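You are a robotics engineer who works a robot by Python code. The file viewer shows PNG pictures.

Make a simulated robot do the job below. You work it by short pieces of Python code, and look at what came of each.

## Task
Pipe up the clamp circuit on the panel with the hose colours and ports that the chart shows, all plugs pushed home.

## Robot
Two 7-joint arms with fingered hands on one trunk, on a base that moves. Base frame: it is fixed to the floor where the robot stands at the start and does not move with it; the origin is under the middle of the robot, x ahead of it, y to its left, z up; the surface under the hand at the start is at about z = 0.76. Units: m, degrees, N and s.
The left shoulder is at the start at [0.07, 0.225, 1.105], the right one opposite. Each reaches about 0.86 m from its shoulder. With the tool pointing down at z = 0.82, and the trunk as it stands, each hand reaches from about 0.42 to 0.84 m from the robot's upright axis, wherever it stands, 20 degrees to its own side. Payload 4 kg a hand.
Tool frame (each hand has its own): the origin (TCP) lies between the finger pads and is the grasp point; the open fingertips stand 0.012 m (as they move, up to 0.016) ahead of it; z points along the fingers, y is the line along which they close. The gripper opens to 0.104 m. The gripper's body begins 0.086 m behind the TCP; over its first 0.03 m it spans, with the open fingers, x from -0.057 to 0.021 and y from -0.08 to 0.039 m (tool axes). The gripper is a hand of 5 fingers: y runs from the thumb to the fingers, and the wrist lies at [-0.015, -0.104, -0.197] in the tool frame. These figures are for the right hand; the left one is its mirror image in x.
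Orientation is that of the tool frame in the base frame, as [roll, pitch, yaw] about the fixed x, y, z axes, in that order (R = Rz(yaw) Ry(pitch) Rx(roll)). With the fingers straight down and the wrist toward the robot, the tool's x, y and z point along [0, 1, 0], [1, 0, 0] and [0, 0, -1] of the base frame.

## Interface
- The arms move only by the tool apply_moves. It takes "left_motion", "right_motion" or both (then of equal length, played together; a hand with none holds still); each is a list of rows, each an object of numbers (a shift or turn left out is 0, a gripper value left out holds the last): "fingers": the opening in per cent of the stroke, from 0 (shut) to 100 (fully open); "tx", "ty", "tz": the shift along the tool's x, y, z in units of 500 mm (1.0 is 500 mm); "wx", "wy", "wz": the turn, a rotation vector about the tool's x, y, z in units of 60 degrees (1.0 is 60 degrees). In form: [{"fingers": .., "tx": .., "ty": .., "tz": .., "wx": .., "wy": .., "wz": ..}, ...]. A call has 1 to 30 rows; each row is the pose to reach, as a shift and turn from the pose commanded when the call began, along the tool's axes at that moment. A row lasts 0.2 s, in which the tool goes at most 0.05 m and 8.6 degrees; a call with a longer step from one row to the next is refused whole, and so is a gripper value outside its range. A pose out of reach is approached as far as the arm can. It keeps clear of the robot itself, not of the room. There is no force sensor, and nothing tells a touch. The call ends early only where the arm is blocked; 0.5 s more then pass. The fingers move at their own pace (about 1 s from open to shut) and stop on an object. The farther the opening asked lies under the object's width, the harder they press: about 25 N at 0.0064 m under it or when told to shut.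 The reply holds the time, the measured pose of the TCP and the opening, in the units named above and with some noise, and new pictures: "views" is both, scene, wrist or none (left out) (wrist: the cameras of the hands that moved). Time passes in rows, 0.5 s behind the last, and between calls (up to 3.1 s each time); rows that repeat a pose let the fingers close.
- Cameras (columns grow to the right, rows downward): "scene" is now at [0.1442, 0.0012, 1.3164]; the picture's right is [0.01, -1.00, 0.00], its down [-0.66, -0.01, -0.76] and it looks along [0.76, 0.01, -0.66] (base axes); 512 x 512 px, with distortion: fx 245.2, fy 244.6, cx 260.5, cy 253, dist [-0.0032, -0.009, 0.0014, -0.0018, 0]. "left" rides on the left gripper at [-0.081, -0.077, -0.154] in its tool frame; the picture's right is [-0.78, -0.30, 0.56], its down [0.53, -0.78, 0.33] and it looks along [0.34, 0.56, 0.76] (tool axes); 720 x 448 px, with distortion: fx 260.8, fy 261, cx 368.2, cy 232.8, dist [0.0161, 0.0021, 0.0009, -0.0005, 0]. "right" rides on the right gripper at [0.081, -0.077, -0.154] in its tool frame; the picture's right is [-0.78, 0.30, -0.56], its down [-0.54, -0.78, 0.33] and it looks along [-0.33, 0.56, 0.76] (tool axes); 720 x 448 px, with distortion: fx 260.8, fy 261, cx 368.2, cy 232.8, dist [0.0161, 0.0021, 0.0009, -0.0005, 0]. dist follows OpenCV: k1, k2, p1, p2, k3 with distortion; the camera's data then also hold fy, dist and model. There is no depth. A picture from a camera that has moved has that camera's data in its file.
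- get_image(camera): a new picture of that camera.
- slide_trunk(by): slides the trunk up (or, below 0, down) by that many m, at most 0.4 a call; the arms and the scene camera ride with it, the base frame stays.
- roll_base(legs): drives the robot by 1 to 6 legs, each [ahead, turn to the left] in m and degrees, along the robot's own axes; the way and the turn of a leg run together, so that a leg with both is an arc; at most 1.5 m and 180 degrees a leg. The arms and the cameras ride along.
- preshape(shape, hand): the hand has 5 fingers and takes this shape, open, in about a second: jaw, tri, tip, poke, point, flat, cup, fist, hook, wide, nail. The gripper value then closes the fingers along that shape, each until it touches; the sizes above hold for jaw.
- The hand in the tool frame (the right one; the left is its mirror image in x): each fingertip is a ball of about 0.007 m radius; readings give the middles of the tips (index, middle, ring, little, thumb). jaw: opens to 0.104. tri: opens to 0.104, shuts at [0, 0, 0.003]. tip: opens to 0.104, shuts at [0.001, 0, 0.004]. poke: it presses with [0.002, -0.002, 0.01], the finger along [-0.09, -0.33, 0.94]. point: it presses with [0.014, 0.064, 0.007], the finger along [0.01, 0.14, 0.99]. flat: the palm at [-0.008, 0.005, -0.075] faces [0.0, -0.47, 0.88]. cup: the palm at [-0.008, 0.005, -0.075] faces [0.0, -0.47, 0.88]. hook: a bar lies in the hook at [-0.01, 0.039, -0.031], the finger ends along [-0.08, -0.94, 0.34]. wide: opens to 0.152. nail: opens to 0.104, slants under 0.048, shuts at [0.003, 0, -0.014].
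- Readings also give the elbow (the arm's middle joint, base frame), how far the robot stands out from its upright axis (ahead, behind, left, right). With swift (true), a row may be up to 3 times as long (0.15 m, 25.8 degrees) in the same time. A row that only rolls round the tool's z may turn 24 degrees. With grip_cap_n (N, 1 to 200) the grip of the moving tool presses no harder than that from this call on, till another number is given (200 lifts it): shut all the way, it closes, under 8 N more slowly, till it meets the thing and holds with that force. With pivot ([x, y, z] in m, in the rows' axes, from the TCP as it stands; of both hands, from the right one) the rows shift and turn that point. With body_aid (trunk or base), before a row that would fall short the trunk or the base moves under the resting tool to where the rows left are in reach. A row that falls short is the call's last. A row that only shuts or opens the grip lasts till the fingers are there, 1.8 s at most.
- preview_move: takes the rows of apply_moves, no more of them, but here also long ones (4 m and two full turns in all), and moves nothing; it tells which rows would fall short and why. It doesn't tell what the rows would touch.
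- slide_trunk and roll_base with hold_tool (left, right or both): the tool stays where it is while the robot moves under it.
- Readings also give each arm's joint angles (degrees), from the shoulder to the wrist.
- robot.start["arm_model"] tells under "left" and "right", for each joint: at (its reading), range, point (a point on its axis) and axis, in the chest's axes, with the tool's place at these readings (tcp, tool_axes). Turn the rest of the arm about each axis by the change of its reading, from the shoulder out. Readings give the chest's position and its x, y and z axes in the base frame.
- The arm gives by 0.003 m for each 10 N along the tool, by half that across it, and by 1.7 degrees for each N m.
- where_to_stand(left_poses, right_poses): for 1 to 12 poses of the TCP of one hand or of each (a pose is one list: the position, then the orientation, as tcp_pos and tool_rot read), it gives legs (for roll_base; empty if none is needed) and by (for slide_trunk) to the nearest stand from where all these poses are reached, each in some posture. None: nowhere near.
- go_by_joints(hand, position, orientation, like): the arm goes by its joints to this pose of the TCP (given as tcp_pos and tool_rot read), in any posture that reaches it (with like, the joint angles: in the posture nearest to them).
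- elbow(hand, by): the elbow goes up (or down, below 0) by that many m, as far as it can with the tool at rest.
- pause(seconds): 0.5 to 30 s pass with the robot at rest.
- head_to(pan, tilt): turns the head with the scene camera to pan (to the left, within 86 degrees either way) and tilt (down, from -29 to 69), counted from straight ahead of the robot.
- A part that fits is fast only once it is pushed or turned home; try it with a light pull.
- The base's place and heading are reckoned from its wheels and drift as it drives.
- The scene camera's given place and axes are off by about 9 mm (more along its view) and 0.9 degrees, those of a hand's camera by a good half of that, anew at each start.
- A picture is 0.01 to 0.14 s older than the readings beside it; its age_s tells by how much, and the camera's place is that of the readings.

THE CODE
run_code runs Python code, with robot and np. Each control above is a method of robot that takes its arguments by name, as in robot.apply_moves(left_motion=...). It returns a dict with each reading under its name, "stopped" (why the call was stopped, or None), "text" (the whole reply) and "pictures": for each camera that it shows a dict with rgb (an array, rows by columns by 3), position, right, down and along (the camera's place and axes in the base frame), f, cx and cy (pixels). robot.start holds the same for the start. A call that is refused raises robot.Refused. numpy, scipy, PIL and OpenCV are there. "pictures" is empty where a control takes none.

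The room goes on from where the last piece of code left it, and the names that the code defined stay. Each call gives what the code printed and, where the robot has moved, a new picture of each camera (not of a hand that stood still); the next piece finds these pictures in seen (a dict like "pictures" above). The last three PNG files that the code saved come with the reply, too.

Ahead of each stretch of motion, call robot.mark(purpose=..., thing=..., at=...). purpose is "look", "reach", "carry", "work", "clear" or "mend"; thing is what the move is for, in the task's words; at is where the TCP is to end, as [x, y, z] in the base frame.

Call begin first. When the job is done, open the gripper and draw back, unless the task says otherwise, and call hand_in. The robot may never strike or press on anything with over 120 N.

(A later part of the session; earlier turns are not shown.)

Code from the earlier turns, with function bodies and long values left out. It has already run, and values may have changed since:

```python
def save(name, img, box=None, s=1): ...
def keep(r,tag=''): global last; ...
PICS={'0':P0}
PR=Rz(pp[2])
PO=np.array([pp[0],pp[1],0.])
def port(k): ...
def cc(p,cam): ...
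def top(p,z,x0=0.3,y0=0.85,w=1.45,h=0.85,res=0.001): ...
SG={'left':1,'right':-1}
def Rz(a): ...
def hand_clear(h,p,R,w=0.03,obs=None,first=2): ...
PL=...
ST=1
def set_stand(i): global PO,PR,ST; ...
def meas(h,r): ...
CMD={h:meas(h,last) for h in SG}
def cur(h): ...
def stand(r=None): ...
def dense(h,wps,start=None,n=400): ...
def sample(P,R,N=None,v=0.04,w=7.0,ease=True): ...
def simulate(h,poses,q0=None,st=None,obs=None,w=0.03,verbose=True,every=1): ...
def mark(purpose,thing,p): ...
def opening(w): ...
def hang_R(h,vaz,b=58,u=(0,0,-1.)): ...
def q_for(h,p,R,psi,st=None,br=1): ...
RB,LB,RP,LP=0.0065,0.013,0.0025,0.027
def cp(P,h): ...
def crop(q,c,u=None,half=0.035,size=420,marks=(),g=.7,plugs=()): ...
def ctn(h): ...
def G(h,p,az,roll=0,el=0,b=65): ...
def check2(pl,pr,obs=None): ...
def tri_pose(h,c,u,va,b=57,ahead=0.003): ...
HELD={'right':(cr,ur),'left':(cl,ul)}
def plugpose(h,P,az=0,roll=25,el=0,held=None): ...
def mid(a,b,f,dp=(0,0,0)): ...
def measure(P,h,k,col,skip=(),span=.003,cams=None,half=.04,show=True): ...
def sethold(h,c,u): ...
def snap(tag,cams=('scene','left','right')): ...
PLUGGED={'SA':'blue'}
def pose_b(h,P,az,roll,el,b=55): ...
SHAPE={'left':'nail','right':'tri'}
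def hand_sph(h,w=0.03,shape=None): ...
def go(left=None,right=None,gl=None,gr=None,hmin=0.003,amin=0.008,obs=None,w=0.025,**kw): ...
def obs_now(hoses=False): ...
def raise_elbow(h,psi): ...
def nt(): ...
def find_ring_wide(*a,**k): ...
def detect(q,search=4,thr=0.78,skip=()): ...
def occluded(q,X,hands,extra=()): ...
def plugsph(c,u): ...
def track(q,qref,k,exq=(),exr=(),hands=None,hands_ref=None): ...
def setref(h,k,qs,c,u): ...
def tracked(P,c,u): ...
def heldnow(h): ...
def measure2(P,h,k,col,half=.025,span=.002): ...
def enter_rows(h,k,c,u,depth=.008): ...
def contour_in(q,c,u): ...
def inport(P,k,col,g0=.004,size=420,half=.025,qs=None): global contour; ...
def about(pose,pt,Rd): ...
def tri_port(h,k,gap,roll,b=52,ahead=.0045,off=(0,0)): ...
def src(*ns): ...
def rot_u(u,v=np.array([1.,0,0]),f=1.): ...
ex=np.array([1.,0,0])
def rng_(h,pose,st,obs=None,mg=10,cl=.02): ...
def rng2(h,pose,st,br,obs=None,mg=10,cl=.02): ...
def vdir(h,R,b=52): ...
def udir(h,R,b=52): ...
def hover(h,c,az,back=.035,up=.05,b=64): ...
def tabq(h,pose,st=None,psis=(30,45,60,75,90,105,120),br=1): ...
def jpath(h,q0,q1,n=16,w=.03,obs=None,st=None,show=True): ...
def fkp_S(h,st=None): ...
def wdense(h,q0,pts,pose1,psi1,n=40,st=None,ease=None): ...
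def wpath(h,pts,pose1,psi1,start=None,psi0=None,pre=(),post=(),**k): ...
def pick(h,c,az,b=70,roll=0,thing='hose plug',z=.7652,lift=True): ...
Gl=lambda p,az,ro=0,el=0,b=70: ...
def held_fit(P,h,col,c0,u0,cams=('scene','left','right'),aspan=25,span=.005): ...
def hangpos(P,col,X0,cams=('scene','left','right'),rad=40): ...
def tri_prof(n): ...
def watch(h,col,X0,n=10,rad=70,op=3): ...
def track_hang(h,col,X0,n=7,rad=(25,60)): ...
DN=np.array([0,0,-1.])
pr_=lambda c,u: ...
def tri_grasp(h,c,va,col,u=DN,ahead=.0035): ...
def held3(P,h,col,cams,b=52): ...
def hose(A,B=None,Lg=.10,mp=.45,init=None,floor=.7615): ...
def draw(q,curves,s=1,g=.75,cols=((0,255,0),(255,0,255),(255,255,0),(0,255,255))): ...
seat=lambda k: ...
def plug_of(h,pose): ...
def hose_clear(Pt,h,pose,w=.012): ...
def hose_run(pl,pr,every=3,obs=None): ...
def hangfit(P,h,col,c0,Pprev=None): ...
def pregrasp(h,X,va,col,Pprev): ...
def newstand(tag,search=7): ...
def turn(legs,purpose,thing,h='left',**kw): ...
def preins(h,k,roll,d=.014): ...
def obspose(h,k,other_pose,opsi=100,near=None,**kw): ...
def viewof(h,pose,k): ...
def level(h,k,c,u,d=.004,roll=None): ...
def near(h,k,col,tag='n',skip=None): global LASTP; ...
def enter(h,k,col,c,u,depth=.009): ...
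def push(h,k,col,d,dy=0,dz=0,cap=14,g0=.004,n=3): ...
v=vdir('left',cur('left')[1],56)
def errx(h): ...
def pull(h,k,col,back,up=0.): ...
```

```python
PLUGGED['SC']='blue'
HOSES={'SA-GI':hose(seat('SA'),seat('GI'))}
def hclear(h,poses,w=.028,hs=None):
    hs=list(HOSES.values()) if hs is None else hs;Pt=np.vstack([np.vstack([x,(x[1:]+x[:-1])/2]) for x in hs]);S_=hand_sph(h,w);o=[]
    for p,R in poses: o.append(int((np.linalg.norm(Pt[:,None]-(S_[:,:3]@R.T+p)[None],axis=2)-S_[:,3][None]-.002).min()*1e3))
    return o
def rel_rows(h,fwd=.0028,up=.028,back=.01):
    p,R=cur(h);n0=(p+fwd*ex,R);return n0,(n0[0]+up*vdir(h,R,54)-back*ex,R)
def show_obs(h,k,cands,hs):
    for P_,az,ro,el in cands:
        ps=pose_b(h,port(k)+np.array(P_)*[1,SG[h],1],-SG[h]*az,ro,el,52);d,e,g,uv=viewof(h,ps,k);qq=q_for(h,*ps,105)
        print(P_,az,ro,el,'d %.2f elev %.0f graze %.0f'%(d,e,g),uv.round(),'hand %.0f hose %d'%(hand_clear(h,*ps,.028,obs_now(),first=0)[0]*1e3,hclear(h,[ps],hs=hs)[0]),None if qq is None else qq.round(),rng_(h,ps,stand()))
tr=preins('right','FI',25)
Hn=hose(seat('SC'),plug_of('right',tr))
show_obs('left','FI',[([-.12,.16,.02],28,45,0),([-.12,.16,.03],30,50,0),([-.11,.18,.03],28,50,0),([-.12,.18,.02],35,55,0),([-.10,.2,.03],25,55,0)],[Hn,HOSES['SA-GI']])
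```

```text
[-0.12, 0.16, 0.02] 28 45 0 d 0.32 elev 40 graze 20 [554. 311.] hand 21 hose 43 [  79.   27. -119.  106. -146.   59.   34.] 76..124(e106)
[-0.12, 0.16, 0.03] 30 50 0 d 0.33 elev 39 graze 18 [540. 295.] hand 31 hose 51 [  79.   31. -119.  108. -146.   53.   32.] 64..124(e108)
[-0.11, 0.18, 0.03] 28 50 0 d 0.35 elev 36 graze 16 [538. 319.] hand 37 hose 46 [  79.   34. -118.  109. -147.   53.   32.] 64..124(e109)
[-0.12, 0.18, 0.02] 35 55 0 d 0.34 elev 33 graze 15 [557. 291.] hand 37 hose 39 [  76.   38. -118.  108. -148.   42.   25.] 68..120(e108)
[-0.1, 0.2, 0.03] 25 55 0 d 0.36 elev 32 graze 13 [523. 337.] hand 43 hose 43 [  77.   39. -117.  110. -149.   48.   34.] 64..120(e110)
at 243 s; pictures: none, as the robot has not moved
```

```python
def obs_at(h,k,P_,az,ro,el=0): return pose_b(h,port(k)+np.array(P_)*[1,SG[h],1],-SG[h]*az,ro,el,52)
ob=obs_at('left','FI',[-.115,.175,.03],29,48)
n0,w1=rel_rows('left')
dl=dense('left',[w1,ob],start=n0);dr=dense('right',[mid(cur('right'),tr,.7,(-.008,0,.003)),tr])
n=max(len(sample(*dl,v=.03)),len(sample(*dr,v=.03)));pl,pr=[n0]*3+sample(*dl,N=n),sample(*dr,N=n+3);print(n,hclear('left',pl,hs=[Hn,HOSES['SA-GI']]))
mark('carry','blue hose plug to free button IN',tr[0])
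ok=go(left=pl,right=pr,gl=opening(.027),gr=0,hmin=-.001,grip_cap_n=6)
if ok:
    P=snap('fi1');c,u,im,qs=measure(P,'right','FI','blue');save('a.png',im)
```

```text
9 [13, 13, 13, 14, 24, 29, 33, 37, 39, 43, 46, 49]
left at [-0.115  -0.147   0.9076] err [0.7 0.5 0.1] [ 0.3  0.2 -0. ] q [  79.   32. -119.  108. -146.   55.   31.] psi 105 arm 55 chart w 0.0250 z 1.303 t 246.0
right at [-0.0483 -0.3227  0.8799] err [ 0.2 -0.3 -0.9] [-0.1 -0.1 -0.1] q [  78.   18. -116.   76. -134.   55.   -7.] psi 108 arm 65 chart w 0.0070 z 1.303 t 246.0
right FO FI GA shift [ 0.8 -0.2 -1.6] [ 0.   -0.01 -0.04] res 0.2
left P MB Y SB SD FO shift [ 0.5 -0.3 -1.1] [ 0.08 -0.09  0.01] res 0.17
tip-port mm [-13.7   0.3  -7.2] az 0.4 el -7.6 vs held [ 0.3  0.3 -7.2] [51.0, 38.0]
at 246 s; pictures: scene, right, left, a.png
```

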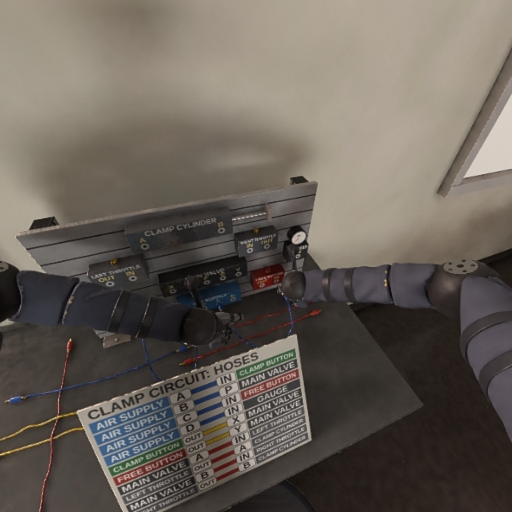

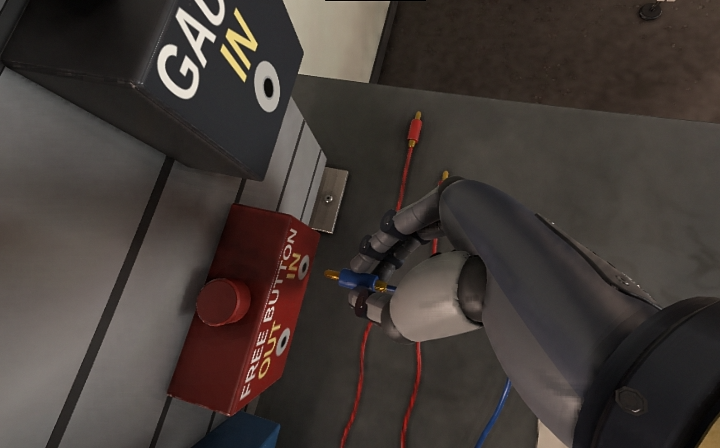

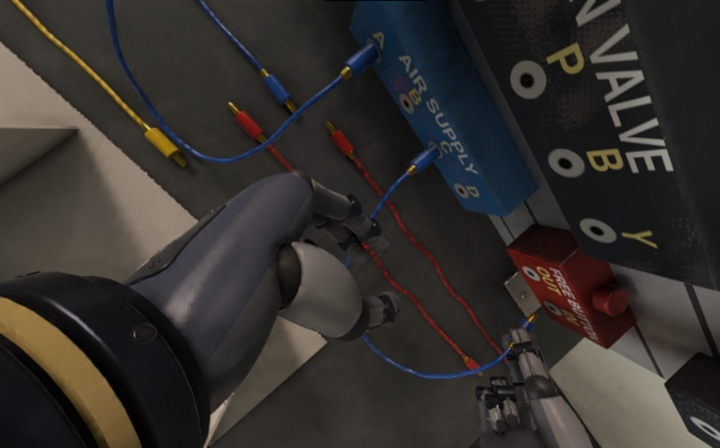

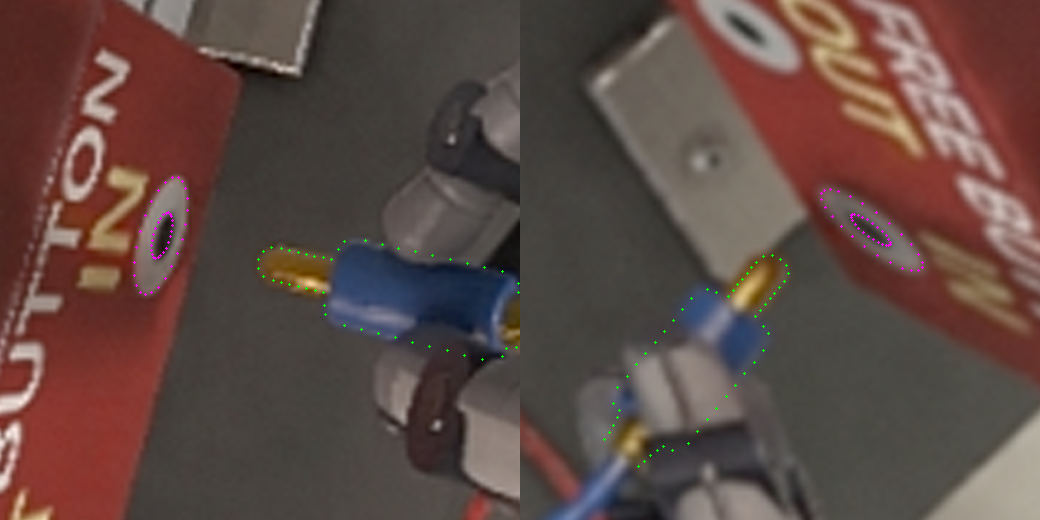

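```python
mark('work','push blue plug home in free button IN',plugpose('right',port('FI')-[LB,0,0],0,25)[0])
ok=level('right','FI',c,u)
c,u=near('right','FI','blue')
```

```text
right at [-0.0396 -0.3227  0.8824] err [0.7 0.1 0.4] [ 0.2 -0.1 -0.1] q [  76.   19. -116.   78. -145.   54.    2.] psi 107 arm 51 chart w 0.0070 z 1.303 t 247.0
right FO GA shift [ 0.8 -0.4 -1.3] [ 0.02 -0.03 -0.04] res 0.05
left P MB Y SB SD FO shift [ 0.4 -0.1 -1. ] [ 0.07 -0.12  0.01] res 0.16
tip-port mm [-3.9  1.   0.6] az 1.3 el -0.6 vs held [0.1 1.  0.6] [44.0, 33.0]
at 247 s; pictures: scene, right, a.png
```

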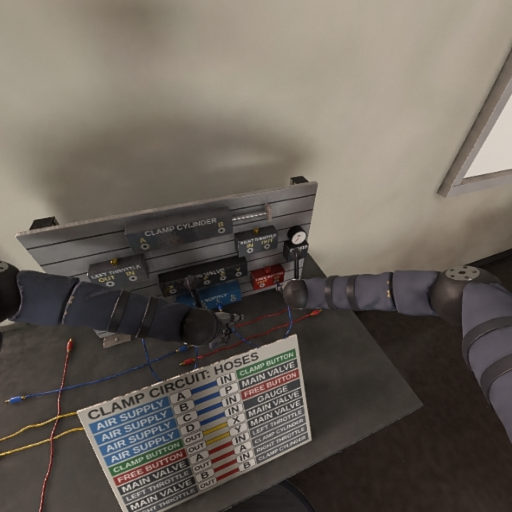

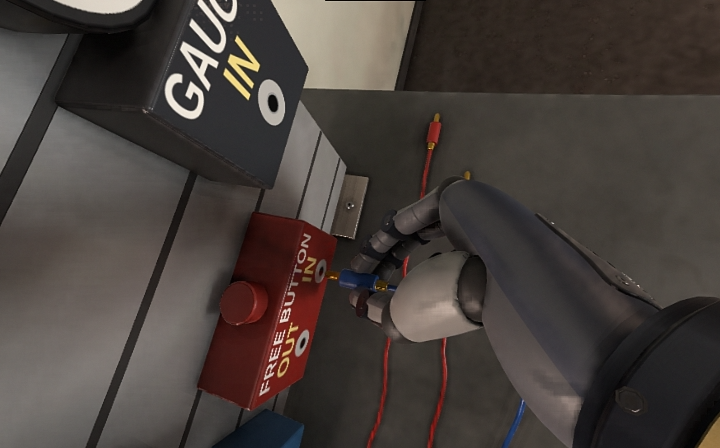

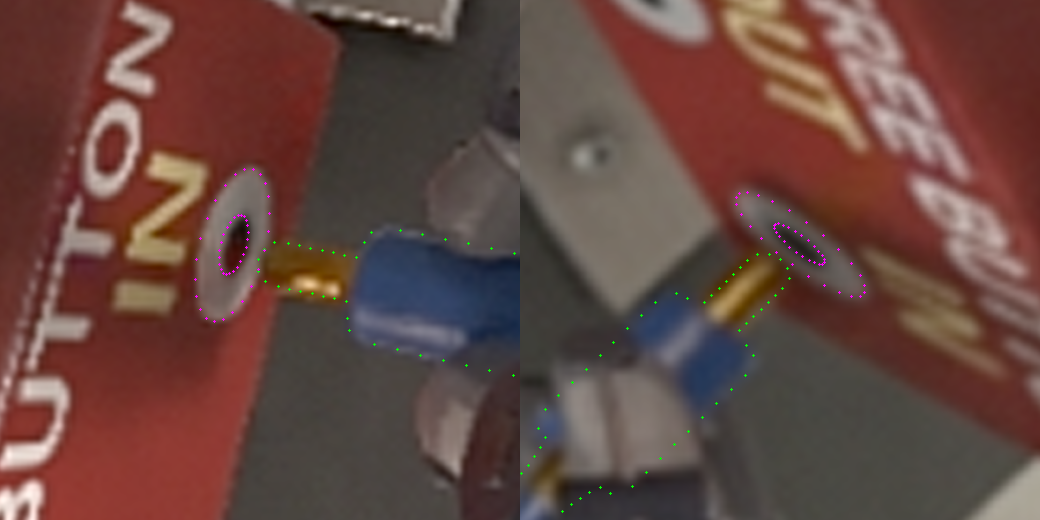

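```python
def enter(h,k,col,c,u,depth=.012,cap=12):
    sethold(h,c,u);R=rot_u(u,f=.7)@cur(h)[1];tipt=HELD[h][0]+LP*HELD[h][1];v=vdir(h,R,52);v[0]=0
    rows=[(port(k)+d*ex-R@tipt-v*.0009*np.clip((d-.004)/.005,0,1),R) for d in(-.0025,-.0005,.002,.005,.0085,depth)]
    ok=go(**{h:rows,'g'+h[0]:0},grip_cap_n=cap,hmin=-.002)
    P=snap('e');c,u,im=inport(P,k,col,g0=.018-depth);save('a.png',im);return c,u
ERR0={'right':errx('right')}
c,u=enter('right','FI','blue',c,u)
```

```text
right at [-0.0237 -0.3228  0.8807] err [-3.1  0.1 -0.6] [ 0.  -0.  -0.2] q [  75.   17. -115.   74. -144.   53.    2.] psi 106 arm 55 chart w 0.0071 z 1.303 t 248.5
track [0.1 0.1 0.5] ncc 0.97
track [-0.5 -0.1 -0.1] ncc 0.98
FI gap 6.0 az 1.0 el 0.5 centre off [-0.4 -0.2] [28.0, 18.0]
at 249 s; pictures: scene, right, a.png
```

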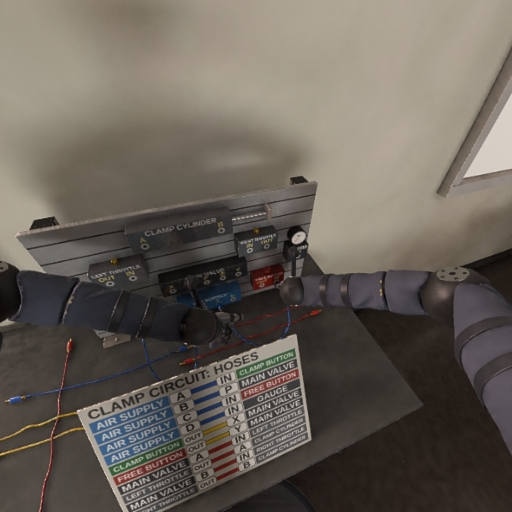

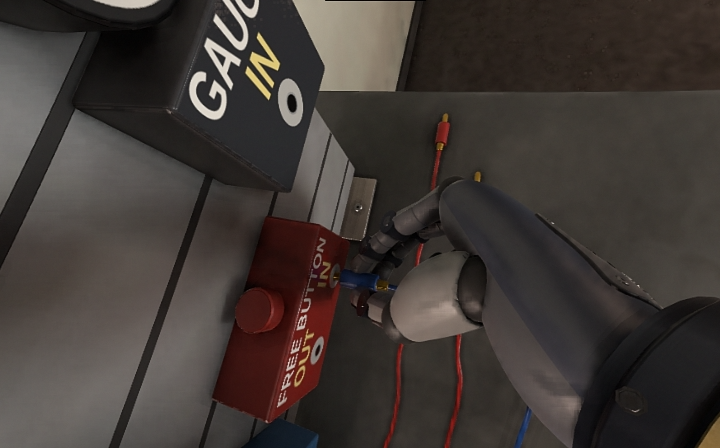

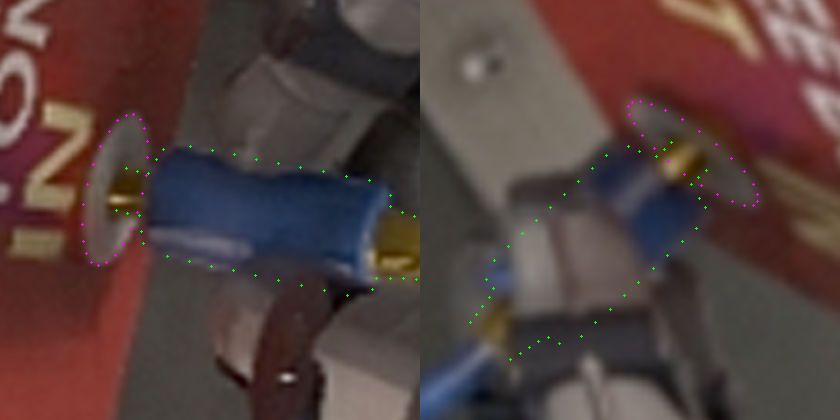

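```python
def home(h,k,col,c,u,extra=.002):
    K=port(k);gap=K[0]-c[0]-LB;v=vdir(h,cur(h)[1],52);off=np.clip((K-c)[1:]*.8,-.001,.001)
    return push(h,k,col,gap+extra,off[0]-.0005*v[1],off[1]-.0005*v[2],g0=.001)
c,u=home('right','FI','blue',c,u)
```

```text
right at [-0.0157 -0.3222  0.8804] err [-4.4 -2.1 -1.2] [-0.   0.1 -0.2] q [  75.   16. -115.   72. -143.   52.    0.] psi 106 arm 59 chart w 0.0070 z 1.302 t 249.6
track [-0.2  0.6  0.6] ncc 0.97
track [-0.8 -0.4  0.4] ncc 0.97
FI gap 1.0 az 1.3 el 1.8 centre off [-0.3 -0.5] [23.0, 12.0]
at 250 s; pictures: scene, right, a.png
```

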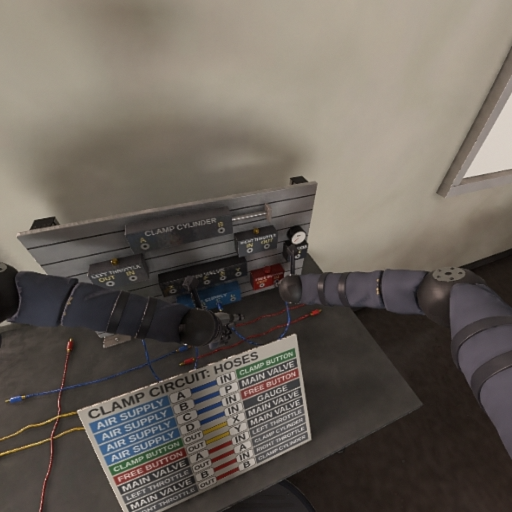

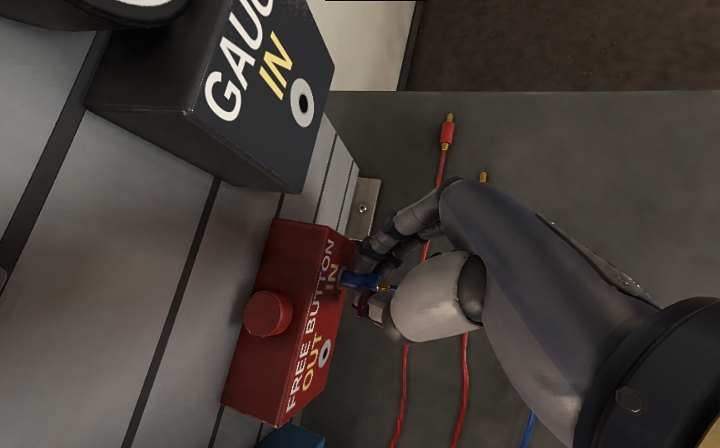

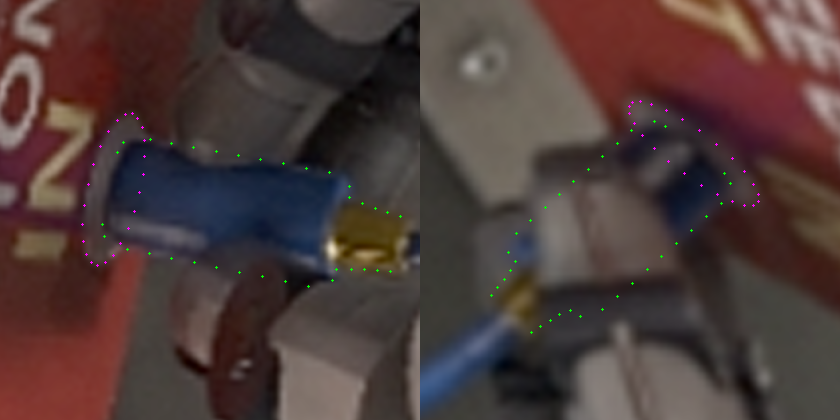

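```python
c,u=push('right','FI','blue',.003,.0002,.0001,g0=.001,n=2)
```

```text
right at [-0.0127 -0.322   0.8805] err [-6.3 -0.4 -0.8] [ 0.   0.1 -0.1] q [  75.   16. -115.   71. -143.   52.    0.] psi 106 arm 59 chart w 0.0066 z 1.302 t 250.3
track [-0.2 -0.4  0.4] ncc 0.97
track [ 0.2 -0.3  0.8] ncc 0.96
FI gap 0.5 az 0.1 el -0.0 centre off [ 0.  -0.1] [19.0, 11.0]
at 250 s; pictures: scene, a.png
```

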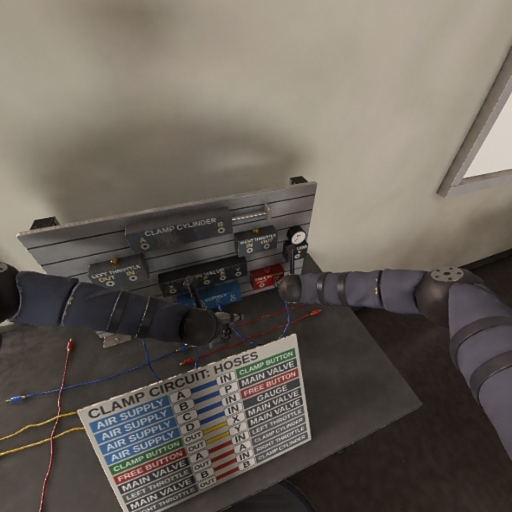

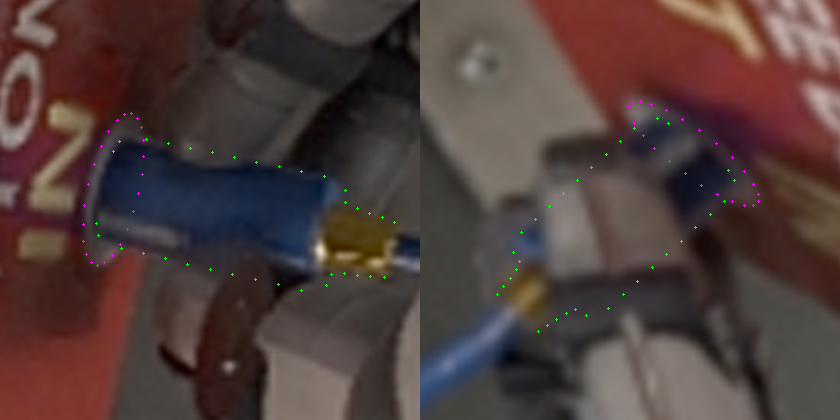

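```python
Pb=PICS['e']
c,u=pull('right','FI','blue',.0112,.0016)
P=PICS['e'];K=port('FI')
qs=tracked(P,K-[LB,0,0],ex);qb=tracked(Pb,K-[LB,0,0],ex)
save('b.png',np.hstack([crop(qs[0],K-[.012,0,0],half=.022,size=480,g=.55,plugs=[seat('FI')]),crop(qs[1],K-[.005,0,0],half=.02,size=480,g=.55),crop(qs[1],port('SC')-[.005,0,0],half=.02,size=480,g=.55)]))
```

```text
right at [-0.0239 -0.3227  0.882 ] err [ 1.5  1.1 -1.5] [ 0.  -0.1 -0. ] q [  76.   17. -116.   73. -143.   52.    2.] psi 107 arm 58 chart w 0.0055 z 1.302 t 251.2
track [1.2 0.4 0.5] ncc 0.97
track [0.3 0.1 0.5] ncc 0.97
FI gap 0.6 az -0.4 el -0.1 centre off [0.2 0. ] [22.0, 12.0]
track [1.2 0.4 0.5] ncc 0.97
track [0.3 0.  0.5] ncc 0.97
track [-0.2 -0.4  0.4] ncc 0.96
track [ 0.2 -0.3  0.8] ncc 0.96
at 251 s; pictures: scene, a.png, b.png
```

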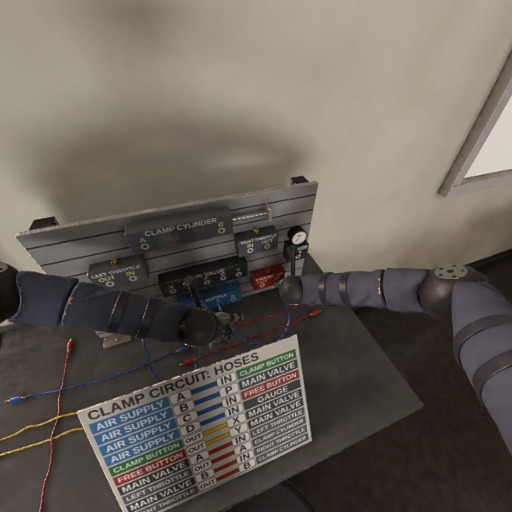

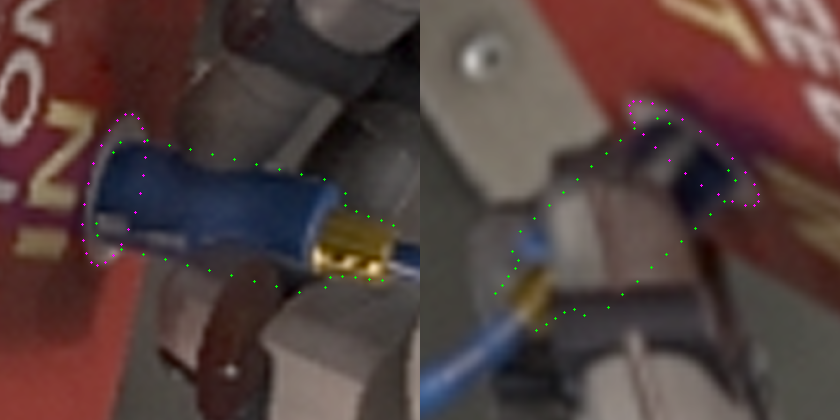

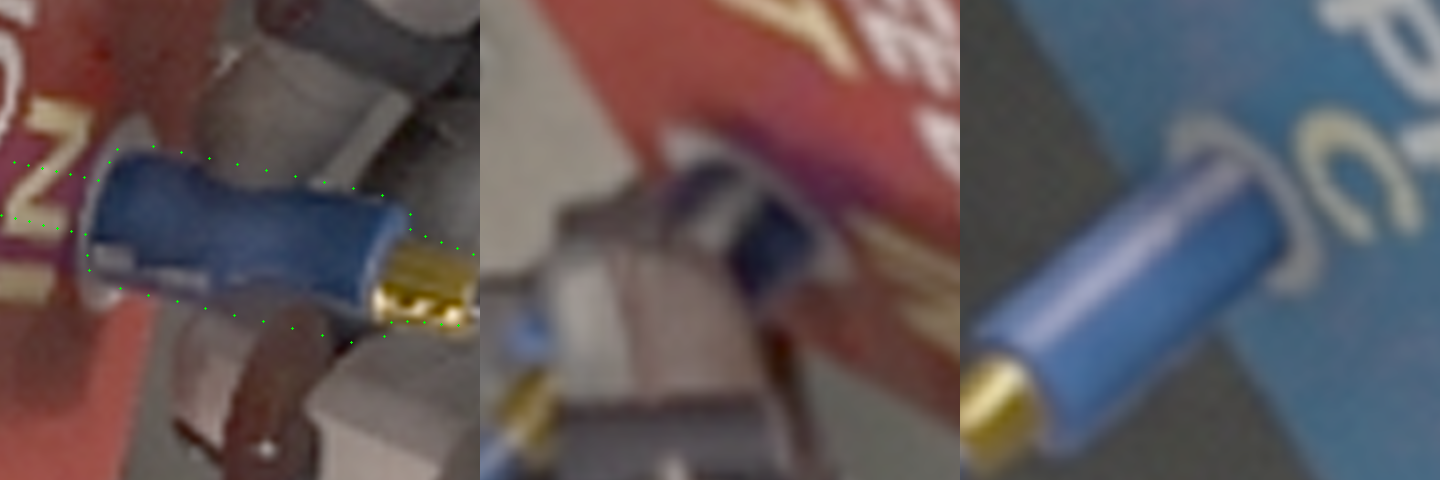

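```python
c,u=push('right','FI','blue',-.002,0,.0003,g0=.001,n=1)
```

```text
right at [-0.0259 -0.3227  0.8823] err [ 3.4  1.3 -1.6] [ 0.  -0.2  0. ] q [  76.   17. -116.   73. -144.   52.    2.] psi 107 arm 57 chart w 0.0054 z 1.302 t 251.6
track [0.8 0.  0.7] ncc 0.97
track [0.3 0.  0.5] ncc 0.97
FI gap -0.5 az -0.7 el -1.1 centre off [0.3 0.3] [21.0, 11.0]
at 252 s; pictures: scene, a.png
```

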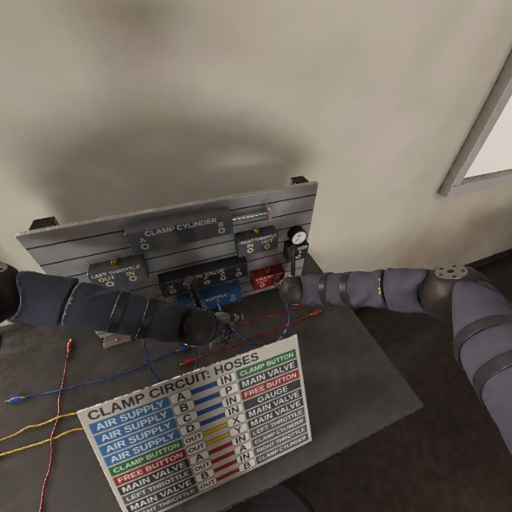

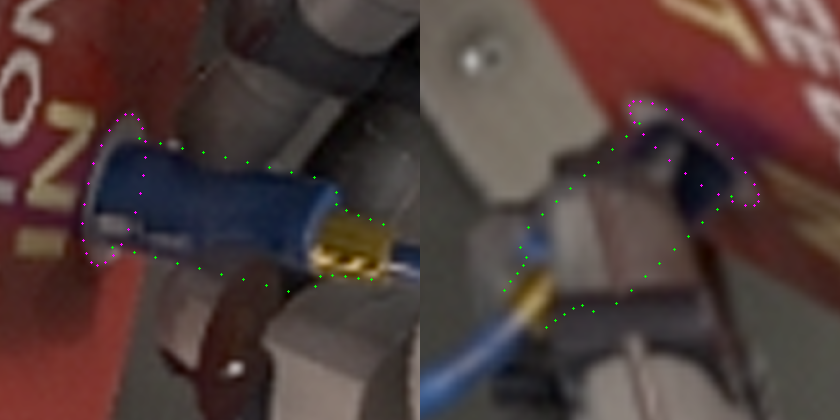

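```python
PLUGGED['FI']='blue';HOSES['SC-FI']=hose(seat('SC'),seat('FI'))
st=stand();SHAPE['left']='nail'
for n,az in [('B4l',-90),('B1n',-170),('Y1r',-90),('Y2l',-90),('R1n',177),('Y1l',-90)]:
    x,y,_=PL[n]
    for b in (68,80):
        ps=G('left',[x,y,.7652],az,0,0,b);qq=q_for('left',*ps,80)
        print(n,b,' '.join('%-16s'%rng2('left',ps,(st[0],st[1],st[2],z),1) for z in(1.305,1.25,1.2)),None if qq is None else qq.round())
SHAPE['left']='tri'
P=snap('w');save('a.png',top(cc(P['scene'],'scene'),.765)) if False else None
save('a.png',draw(cp(P,'left'),list(HOSES.values()),1.5))
```

```text
B4l 68 -20..176(e37)    -16..164(e54)    -16..148(e65)    [ -7.  51.   5.  38. -61.  44. 124.]
B4l 80 -12..168(e53)    -12..156(e66)    -8..120(e75)     [-16.  51.  10.  54. -82.  32. 141.]
B1n 68 X                72..176(e34)     84..176(e49)     None
B1n 80 16..176(e27)     60..176(e48)     72..92(e59)      [-26.  49.  32.  29. -90.  92.  44.]
Y1r 68 20..156(e98)     64..144(e109)    60..136(e118)    [ -34.   40.    1.   99. -143.   21. -146.]
Y1r 80 144..148(e103)   -(e114)          48..52(e122)     [ -32.   43.   -6.  104. -172.   32. -122.]
Y2l 68 -16..176(e55)    -16..176(e68)    -16..92(e77)     [-33.  41.  32.  56. -69.  48. 123.]
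Y2l 80 -16..176(e68)    -12..100(e80)    -12..84(e88)     [-39.  38.  34.  69. -85.  37. 134.]
R1n 68 60..176(e81)     68..100(e92)     76..176(e100)    [ -40.   34.   27.   82. -100.   92.   77.]
R1n 80 52..176(e87)     60..176(e97)     68..80(e105)     [-45.  28.  33.  88. -99.  86.  69.]
Y1l 68 X                X                X                None
Y1l 80 X                X                X                None
at 252 s; pictures: a.png
```

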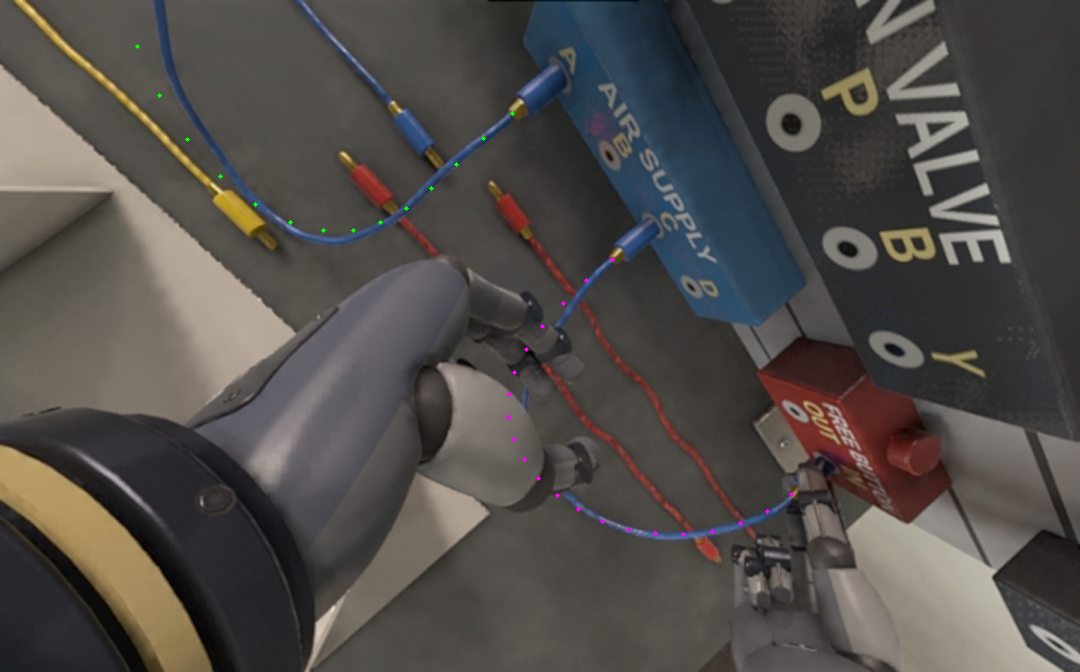

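```python
SHAPE['left']='nail'
print('pick');tabq('left',G('left',[-.067,.465,.7652],-90,0,0,78),psis=(60,80,100,120))
def Gh(h,p,va,el=-90,b=70):
    R=hang_R(h,va,b);return (np.asarray(p,float)-R@ctn(h),R)
for P_ in([-.11,.42,1.2],[-.17,.06,1.51]):
  for va in(90,120,150,180,210):
    ps=Gh('left',P_,va);qq=q_for('left',*ps,90);print(P_,va,rng2('left',ps,st,1),None if qq is None else qq.round())
SHAPE['left']='tri'
hv=hover('left',PL['B4l'],-90,b=78)
dl=wpath('left',[[-.14,-.1,1.02],[-.19,.02,1.11],[-.2,.2,1.11],[-.16,.38,1.0],[-.09,.48,.88]],hv,100,n=60)
pl=sample(*dl,w=8);print(len(pl));simulate('left',pl,obs=obs_now(),every=3);print(hclear('left',pl))
```

```text
pick
  psi 60 [-12.  43.  25.  52. -97.  43. 138.] arm 156 Ez 1.066
  psi 80 [-15.  51.  10.  52. -78.  34. 138.] arm 159 Ez 1.098
  psi 100 [-15.  59.  -8.  52. -54.  26. 130.] arm 162 Ez 1.131
  psi 120 [ -9.  67. -32.  52. -19.  20. 112.] arm 165 Ez 1.163
[-0.11, 0.42, 1.2] 90 -(e25) [ 82.  75. -83.  25. -40. 151. -24.]
[-0.11, 0.42, 1.2] 120 -(e54) [-75.  82.  74.  54. -20. 119.   1.]
[-0.11, 0.42, 1.2] 150 40..64(e81) [-86.  62.  84.  81. -17.  83.  12.]
[-0.11, 0.42, 1.2] 180 4..60(e107) [-87.  47.  85. 107. -23.  45.  26.]
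[-0.11, 0.42, 1.2] 210 -12..60(e128) [ -87.   41.   85.  128. -101.   14.  110.]
[-0.17, 0.06, 1.51] 90 24..96(e83) [ 152.   60. -125.   83.   10.   95.   36.]
[-0.17, 0.06, 1.51] 120 0..68(e101) [ 188.   64. -155.  101.    4.   66.   48.]
[-0.17, 0.06, 1.51] 150 4..60(e118) [ 210.   60. -167.  118.  -20.   41.   81.]
[-0.17, 0.06, 1.51] 180 36..72(e127) [ 194.   63. -135.  127.  -79.   54.  151.]
[-0.17, 0.06, 1.51] 210 -(e127) [ 131.   48.  -64.  127. -111.  114.  176.]
37
0 [-0.117 -0.144  0.921] q [  80.   34. -117.  111. -145.   55.   32.] psi 104 mg 19 arm 64 hand 35 chart step 3
3 [-0.139 -0.102  1.017] q [  92.   48. -117.  128. -135.   52.   44.] psi 104 mg 29 arm 138 hand 34 chart step 6
6 [-0.178 -0.024  1.096] q [  95.   71. -107.  146. -123.   56.   52.] psi 96 mg 40 arm 172 hand 54 chart step 9
9 [-0.193  0.053  1.11 ] q [  -7.   82.    2.  154. -113.   64.   57.] psi 84 mg 51 arm 169 hand 56 chart step 129
12 [-0.198  0.123  1.11 ] q [ -26.   56.   36.  156. -107.   86.   60.] psi 60 mg 29 arm 176 hand 54 chart step 7
15 [-0.2   0.19  1.11] q [ -28.   42.   50.  154. -104.   96.   68.] psi 48 mg 19 arm 191 hand 59 chart step 4
18 [-0.196  0.251  1.098] q [ -34.   38.   60.  149. -103.   94.   79.] psi 48 mg 21 arm 220 hand 71 chart step 3
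21 [-0.184  0.306  1.063] q [ -36.   34.   62.  138. -104.   91.   89.] psi 48 mg 24 arm 220 hand 96 chart step 4
24 [-0.167  0.36   1.018] q [ -35.   33.   60.  124. -105.   86.   98.] psi 48 mg 29 arm 214 hand 134 chart step 5
27 [-0.144  0.411  0.972] q [ -32.   34.   58.  109. -107.   80.  109.] psi 48 mg 34 arm 220 hand 194 panel step 6
30 [-0.109  0.46   0.918] q [ -26.   38.   53.   89. -108.   72.  121.] psi 48 mg 40 arm 236 hand 149 table step 7
33 [-0.081  0.489  0.853] q [ -18.   41.   46.   70. -107.   62.  132.] psi 48 mg 40 arm 216 hand 82 table step 7
36 [-0.067  0.499  0.8  ] q [  -9.   41.   42.   55. -110.   56.  139.] psi 44 mg 33 arm 193 hand 28 table step 3
[61, 87, 124, 160, 190, 219, 239, 248, 246, 245, 243, 242, 244, 246, 251, 256, 262, 264, 265, 265, 264, 265, 265, 265, 266, 269, 274, 281, 290, 301, 314, 327, 338, 349, 348, 343, 340]
at 252 s; pictures: none, as the robot has not moved
```

```python
SHAPE['left']='nail'
for hd in (0,-10):
  for z in (1.2,1.12,1.05):
    for b,az in ((78,-90),(88,-90),(80,-80)):
        st2=(st[0],st[1],hd,z);ps=G('left',[-.067,.465,.7652],az,0,0,b);o=[]
        for psi in(70,90,110):
            qq=q_for('left',*ps,psi,st2);o.append('X' if qq is None else str(qq.round().astype(int)))
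        print(hd,z,b,az,' '.join(o))
SHAPE['left']='tri'
```

```text
0 1.2 78 -90 [  20   54  -24   65 -101   43  166] [ 32  62 -51  65 -85  32 167] [ 55  66 -88  65 -62  21 160]
0 1.2 88 -90 [  18   54  -24   72 -119   42  178] [  32   63  -52   72 -110   31 -174] [  58   67  -92   72 -101   19 -166]
0 1.2 80 -80 [  17   54  -22   72 -118   41 -171] [  29   63  -50   72 -109   30 -163] [  55   67  -89   72  -99   18 -156]
0 1.12 78 -90 [  20   60  -19   76 -103   50  176] [ 36  70 -50  76 -89  38 178] [  74   73 -102   76  -70   25  173]
0 1.12 88 -90 [  19   60  -20   83 -118   51 -176] [  37   71  -52   83 -109   39 -168] [  79   73 -107   83 -100   26 -162]
0 1.12 80 -80 [  17   60  -17   83 -117   50 -165] [  33   71  -48   83 -108   37 -157] [  76   74 -105   83  -99   24 -151]
0 1.05 78 -90 [  23   66  -18   82 -102   57 -179] [  46   76  -55   82  -88   43 -177] [ 101   76 -124   82  -70   30  178]
0 1.05 88 -90 [  23   66  -19   88 -115   58 -173] [  49   76  -58   88 -105   45 -167] [ 106   76 -129   88  -94   31 -163]
0 1.05 80 -80 [  20   66  -16   88 -114   57 -161] [  44   77  -53   88 -105   43 -155] [ 106   77 -129   88  -94   29 -151]
-10 1.2 78 -90 [  -5   55    5   71 -101   44  164] [ -4  67 -13  71 -86  32 165] [ 14  77 -46  71 -63  21 158]
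-10 1.2 88 -90 [  -7   55    5   78 -119   43  175] [  -6   67  -12   78 -110   31 -176] [  15   78  -48   78 -103   19 -167]
-10 1.2 80 -80 [  -9   55    7   78 -117   42 -174] [  -8   67  -10   78 -109   30 -166] [  10   78  -43   78 -101   17 -157]
-10 1.12 78 -90 [ -12   61   15   82 -102   52  174] [-17  73   4  82 -89  38 175] [ -7  86 -21  82 -70  25 171]
-10 1.12 88 -90 [ -13   61   14   88 -117   52 -179] [ -19   74    5   88 -109   39 -171] [  -7   87  -22   88 -101   25 -164]
-10 1.12 80 -80 [ -15   60   16   88 -116   50 -168] [ -22   73    8   88 -108   37 -160] [ -24   87   -5   88 -100   23 -153]
-10 1.05 78 -90 [ -16   66   23   87 -101   58  179] [ -34   78   26   87  -87   44 -180] [222  86 114  87 -69  30 176]
-10 1.05 88 -90 [ -16   66   23   93 -114   59 -175] [ -36   79   28   93 -104   45 -169] [ 211   85  126   93  -94   30 -165]
-10 1.05 80 -80 [ -19   65   25   93 -113   57 -164] [ -39   78   31   93 -104   43 -158] [ 223   84  113   93  -93   28 -154]
at 252 s; pictures: none, as the robot has not moved
```

```python
def oldcam(tag,h,sti):
    global PR,PO
    i=ST;set_stand(sti);q=cp(PICS[tag],h);set_stand(i);return q
ims=[]
for X in([-.165,.575,.763],[-.165,.355,.763],[-.07,.355,.763]):
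    ims.append(np.hstack([crop(oldcam(t,h,1),np.array(X),half=.04,size=300) for t,h in(('w2_0','left'),('gi4','left'),('b3e','right'),('b3f','right'))]))
save('a.png',np.vstack(ims))
```

```text
at 252 s; pictures: a.png
```

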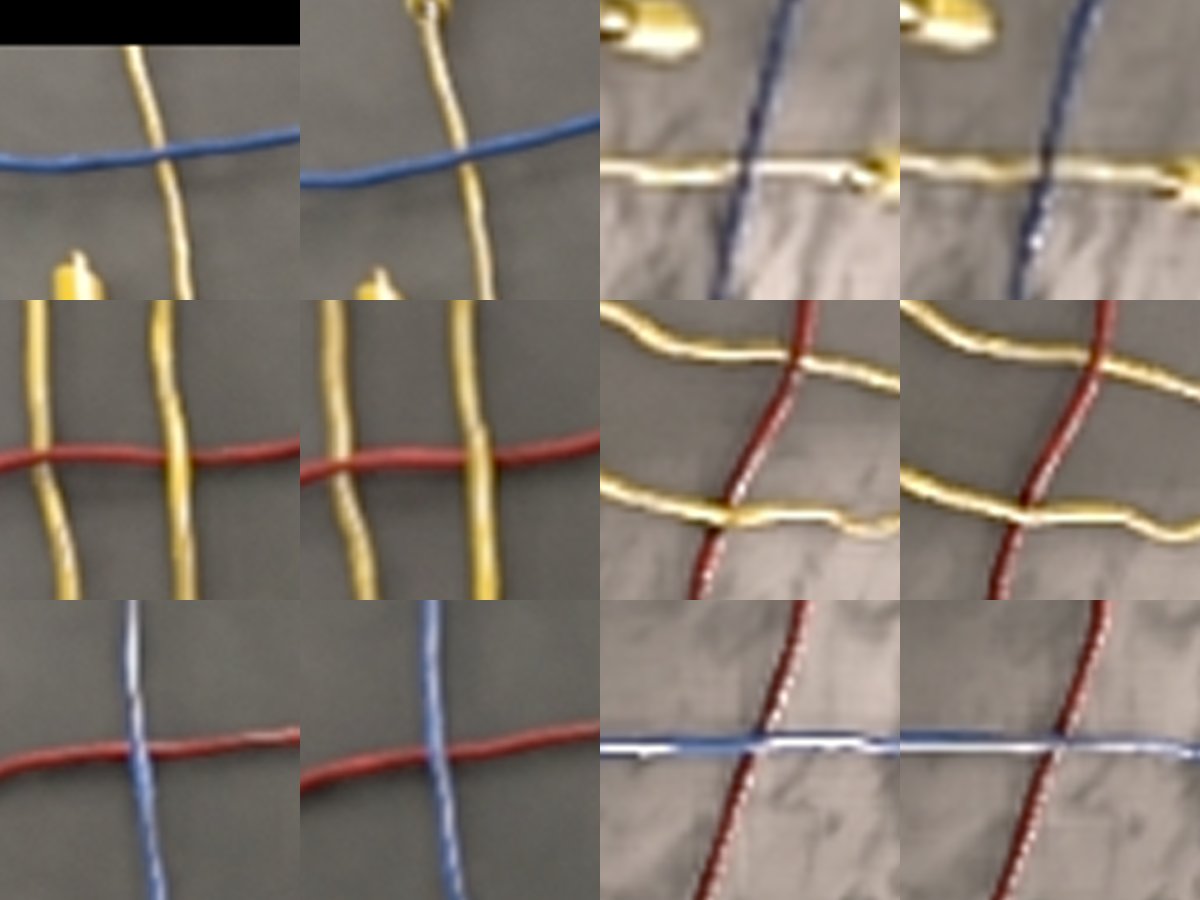

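```python
SHAPE['left']='nail'
for hd in(0,5):
  for z in(1.28,1.25,1.22):
    st2=(st[0],st[1],hd,z);ps=G('left',[-.349,.544,.7652],-170,0,0,80);qq=q_for('left',*ps,100,st2);print(hd,z,rng2('left',ps,st2,1),None if qq is None else qq.round())
SHAPE['left']='tri'
def unturn(pose,deg,dz=0,st=None):
    """pose now that becomes `pose` after the base turns by deg and the trunk slides by dz"""
    st=st or stand();Rd=Rz(np.radians(-deg));c=np.array([st[0],st[1],0]);return(c+Rd@(pose[0]-c)-[0,0,dz],Rd@pose[1])
TURN,DZ_=21,-.07
waitR=tri_pose('right',[-.215,.01,1.085],DN,-120);wR=unturn(waitR,TURN,DZ_)
wL=unturn(pose_b('left',[-.15,.2,1.03],25,35,0,52),TURN,DZ_)
n0,w1=rel_rows('right',fwd=.003)
dr=wpath('right',[[-.11,-.33,1.0],[-.19,-.24,1.12]],wR,100,start=n0,pre=[w1]);dl=wpath('left',[[-.125,-.1,.99]],wL,105)
n=max(len(sample(*dl,w=8)),len(sample(*dr,w=8)));pl,pr=sample(*dl,N=n+3,w=8),[n0]*3+sample(*dr,N=n,w=8);print(n,wL[0],wR[0])
simulate('left',pl,obs=obs_now(),every=5);simulate('right',pr,obs=obs_now(),every=5);check2(pl,pr);print(hclear('left',pl),hclear('right',pr))
st2=(st[0],st[1],st[2]+TURN,st[3]+DZ_);sL=pose_b('left',[-.15,.2,1.03],25,35,0,52);hv=hover('left',PL['B1n'],-170,b=80)
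o,Q=wdense('left',q_for('left',*sL,105,st2),[[-.21,.38,.97],[-.28,.51,.89]],hv,105,st=st2);p2=sample(*dense('left',o,start=sL),w=8);print(len(p2));simulate('left',p2,q0=Q[0],st=st2,obs=obs_now(),every=3);
```

```text
0 1.28 40..164(e43) [  8.  62. -31.  43. -66.  83.  57.]
0 1.25 52..156(e51) [  2.  66. -24.  51. -66.  83.  61.]
0 1.22 60..148(e58) [ -5.  69. -17.  58. -65.  84.  65.]
5 1.28 36..160(e40) [ 23.  59. -47.  40. -65.  83.  57.]
5 1.25 48..152(e49) [ 19.  64. -43.  49. -64.  83.  62.]
5 1.22 56..144(e56) [ 16.  68. -39.  56. -64.  83.  66.]
21 [-0.1024  0.0154  1.1   ] [-0.2336 -0.1406  1.16  ]
0 [-0.116 -0.145  0.911] q [  79.   33. -118.  110. -146.   56.   31.] psi 104 mg 18 arm 56 hand 32 chart step 2
5 [-0.123 -0.12   0.959] q [  85.   37. -117.  119. -140.   64.   34.] psi 104 mg 24 arm 96 hand 42 chart step 2
10 [-0.125 -0.087  1.007] q [  92.   40. -115.  126. -132.   73.   37.] psi 104 mg 32 arm 140 hand 48 chart step 2
15 [-0.12  -0.047  1.05 ] q [  98.   44. -114.  131. -125.   81.   40.] psi 104 mg 33 arm 180 hand 63 chart step 2
20 [-0.109 -0.004  1.087] q [ 104.   47. -113.  133. -118.   90.   42.] psi 104 mg 25 arm 193 hand 92 chart step 2
23 [-0.102  0.015  1.1  ] q [ 106.   48. -112.  133. -115.   93.   44.] psi 104 mg 22 arm 196 hand 95 lt step 1
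0 [-0.023 -0.323  0.882] q [  76.   17. -117.   74. -143.   52.    2.] psi 108 mg 21 arm 58 hand 5 pFI step 1
5 [-0.054 -0.334  0.928] q [  83.   26. -116.   87. -136.   53.    5.] psi 108 mg 28 arm 93 hand 32 pFI step 6
10 [-0.118 -0.328  1.011] q [  95.   40. -116.  104. -105.   45.   17.] psi 108 mg 31 arm 185 hand 80 chart step 6
15 [-0.174 -0.267  1.099] q [ 107.   48. -118.  115.  -70.   36.   27.] psi 108 mg 29 arm 249 hand 60 chart step 8
20 [-0.219 -0.181  1.149] q [ 110.   46. -117.  120.  -32.   30.   31.] psi 108 mg 30 arm 256 hand 102 chart step 8
23 [-0.234 -0.141  1.16 ] q [ 108.   43. -115.  120.  -17.   28.   32.] psi 108 mg 32 arm 243 hand 120 chart step 3
left n 24 min mg 18 arm 56 hand 32 minq6 56 end q [ 106.   48. -112.  133. -115.   93.   44.]
right n 24 min mg 21 arm 58 hand 16 minq6 28 end q [ 108.   43. -115.  120.  -17.   28.   32.]
sep 102
[52, 59, 69, 80, 90, 101, 111, 122, 132, 142, 153, 161, 167, 173, 180, 187, 194, 201, 208, 213, 215, 216, 218, 218] [10, 10, 10, 13, 23, 33, 48, 65, 83, 102, 122, 141, 162, 184, 207, 229, 251, 271, 291, 310, 324, 334, 338, 339]
22
0 [-0.153  0.211  1.028] q [ 106.   50. -113.  133. -113.   93.   44.] psi 104 mg 22 arm 152 hand 26 chart step 2
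3 [-0.175  0.286  1.007] q [ 109.   59. -118.  129. -104.   91.   48.] psi 104 mg 24 arm 158 hand 61 chart step 3
6 [-0.199  0.354  0.981] q [ 111.   67. -123.  121.  -94.   90.   52.] psi 104 mg 24 arm 180 hand 104 chart step 3
9 [-0.225  0.413  0.955] q [ 111.   74. -126.  110.  -86.   89.   55.] psi 104 mg 21 arm 222 hand 152 chart step 4
12 [-0.253  0.467  0.927] q [ 105.   81. -122.   99.  -78.   88.   58.] psi 104 mg 25 arm 281 hand 148 table step 4
15 [-0.279  0.509  0.891] q [ 110.   83. -136.   85.  -65.   81.   59.] psi 112 mg 11 arm 224 hand 115 table step 8
18 [-0.301  0.537  0.841] q [  90.   82. -129.   69.  -46.   76.   58.] psi 124 mg 18 arm 193 hand 67 table step 11
21 [-0.315  0.55   0.8  ] q [  79.   77. -133.   57.  -24.   73.   53.] psi 140 mg 14 arm 195 hand 28 table step 5
at 252 s; pictures: none, as the robot has not moved
```

```python
TURN,DZ_=25,0
st2=(st[0],st[1],st[2]+TURN,1.302);sL=pose_b('left',[-.15,.2,1.05],28,35,0,52);hv=hover('left',PL['B1n'],-170,b=82)
SHAPE['left']='nail'
tabq('left',G('left',[-.349,.544,.7652],-170,0,0,82),st2,psis=(60,80,100,120))
o,Q=wdense('left',q_for('left',*sL,105,st2),[[-.21,.36,.96],[-.28,.50,.87]],hv,105,st=st2);p2=sample(*dense('left',o,start=sL),w=8);print(len(p2));simulate('left',p2,q0=Q[0],st=st2,obs=obs_now(),every=3);
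print('lift')
g=G('left',[-.349,.544,.79],-170,0,0,82)
for P_,az,ro,el in[([-.25,.55,.95],150,10,0),([-.15,.55,1.1],110,20,0),([-.09,.54,1.2],80,30,10),([-.09,.54,1.27],70,30,10),([-.09,.54,1.27],50,30,20),([-.1,.35,1.4],20,40,20),([-.12,.12,1.49],-10,45,20),([-.12,.12,1.49],-20,45,25)]:
    ps=G('left',P_,az,ro,el,82);qq=q_for('left',*ps,90,st2);print(P_,az,ro,el,rng2('left',ps,st2,1),None if qq is None else qq.round())
SHAPE['left']='tri'
```

```text
psi 60 [  14.   46.   -1.   35. -103.   93.   54.] arm 161 Ez 1.085
  psi 80 [ 15.  52. -22.  35. -84.  87.  54.] arm 163 Ez 1.106
  psi 100 [ 21.  57. -45.  35. -65.  81.  52.] arm 165 Ez 1.128
  psi 120 [ 31.  60. -73.  35. -45.  76.  49.] arm 167 Ez 1.148
22
0 [-0.153  0.21   1.045] q [  97.   41. -113.  127. -120.   91.   48.] psi 104 mg 24 arm 172 hand 37 chart step 1
3 [-0.177  0.278  1.008] q [  95.   49. -114.  120. -109.   90.   50.] psi 104 mg 25 arm 162 hand 53 chart step 4
6 [-0.202  0.341  0.971] q [  90.   56. -112.  110.  -98.   88.   51.] psi 104 mg 27 arm 171 hand 92 chart step 4
9 [-0.227  0.398  0.938] q [  83.   62. -107.   99.  -89.   87.   53.] psi 104 mg 28 arm 210 hand 140 chart step 4
12 [-0.252  0.45   0.908] q [ 71.  67. -97.  86. -80.  85.  54.] psi 104 mg 30 arm 271 hand 153 table step 5
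15 [-0.277  0.494  0.875] q [  73.   69. -108.   72.  -62.   77.   53.] psi 116 mg 38 arm 218 hand 124 table step 6
18 [-0.299  0.53   0.833] q [  64.   67. -111.   54.  -41.   74.   50.] psi 128 mg 36 arm 191 hand 85 table step 7
21 [-0.314  0.55   0.8  ] q [  53.   64. -108.   41.  -26.   74.   49.] psi 136 mg 39 arm 201 hand 54 table step 3
lift
[-0.25, 0.55, 0.95] 150 10 0 80..128(e62) [ 53.  67. -63.  62. -83. 100.  51.]
[-0.15, 0.55, 1.1] 110 20 0 100..116(e64) [ 90.  61. -90.  64. -90. 108.  23.]
[-0.09, 0.54, 1.2] 80 30 10 92..112(e72) [ 106.   59.  -98.   72. -101.  105.    1.]
[-0.09, 0.54, 1.27] 70 30 10 96..108(e70) [ 118.   58. -104.   70.  -98.  107.  -12.]
[-0.09, 0.54, 1.27] 50 30 20 80..104(e85) [ 123.   66. -109.   85. -105.   96.  -24.]
[-0.1, 0.35, 1.4] 20 40 20 76..108(e93) [ 141.   57. -109.   93.  -81.   94.  -37.]
[-0.12, 0.12, 1.49] -10 45 20 80..128(e83) [132.  35. -84.  83. -68.  97. -44.]
[-0.12, 0.12, 1.49] -20 45 25 68..124(e86) [133.  39. -87.  86. -65.  90. -56.]
at 252 s; pictures: none, as the robot has not moved
```

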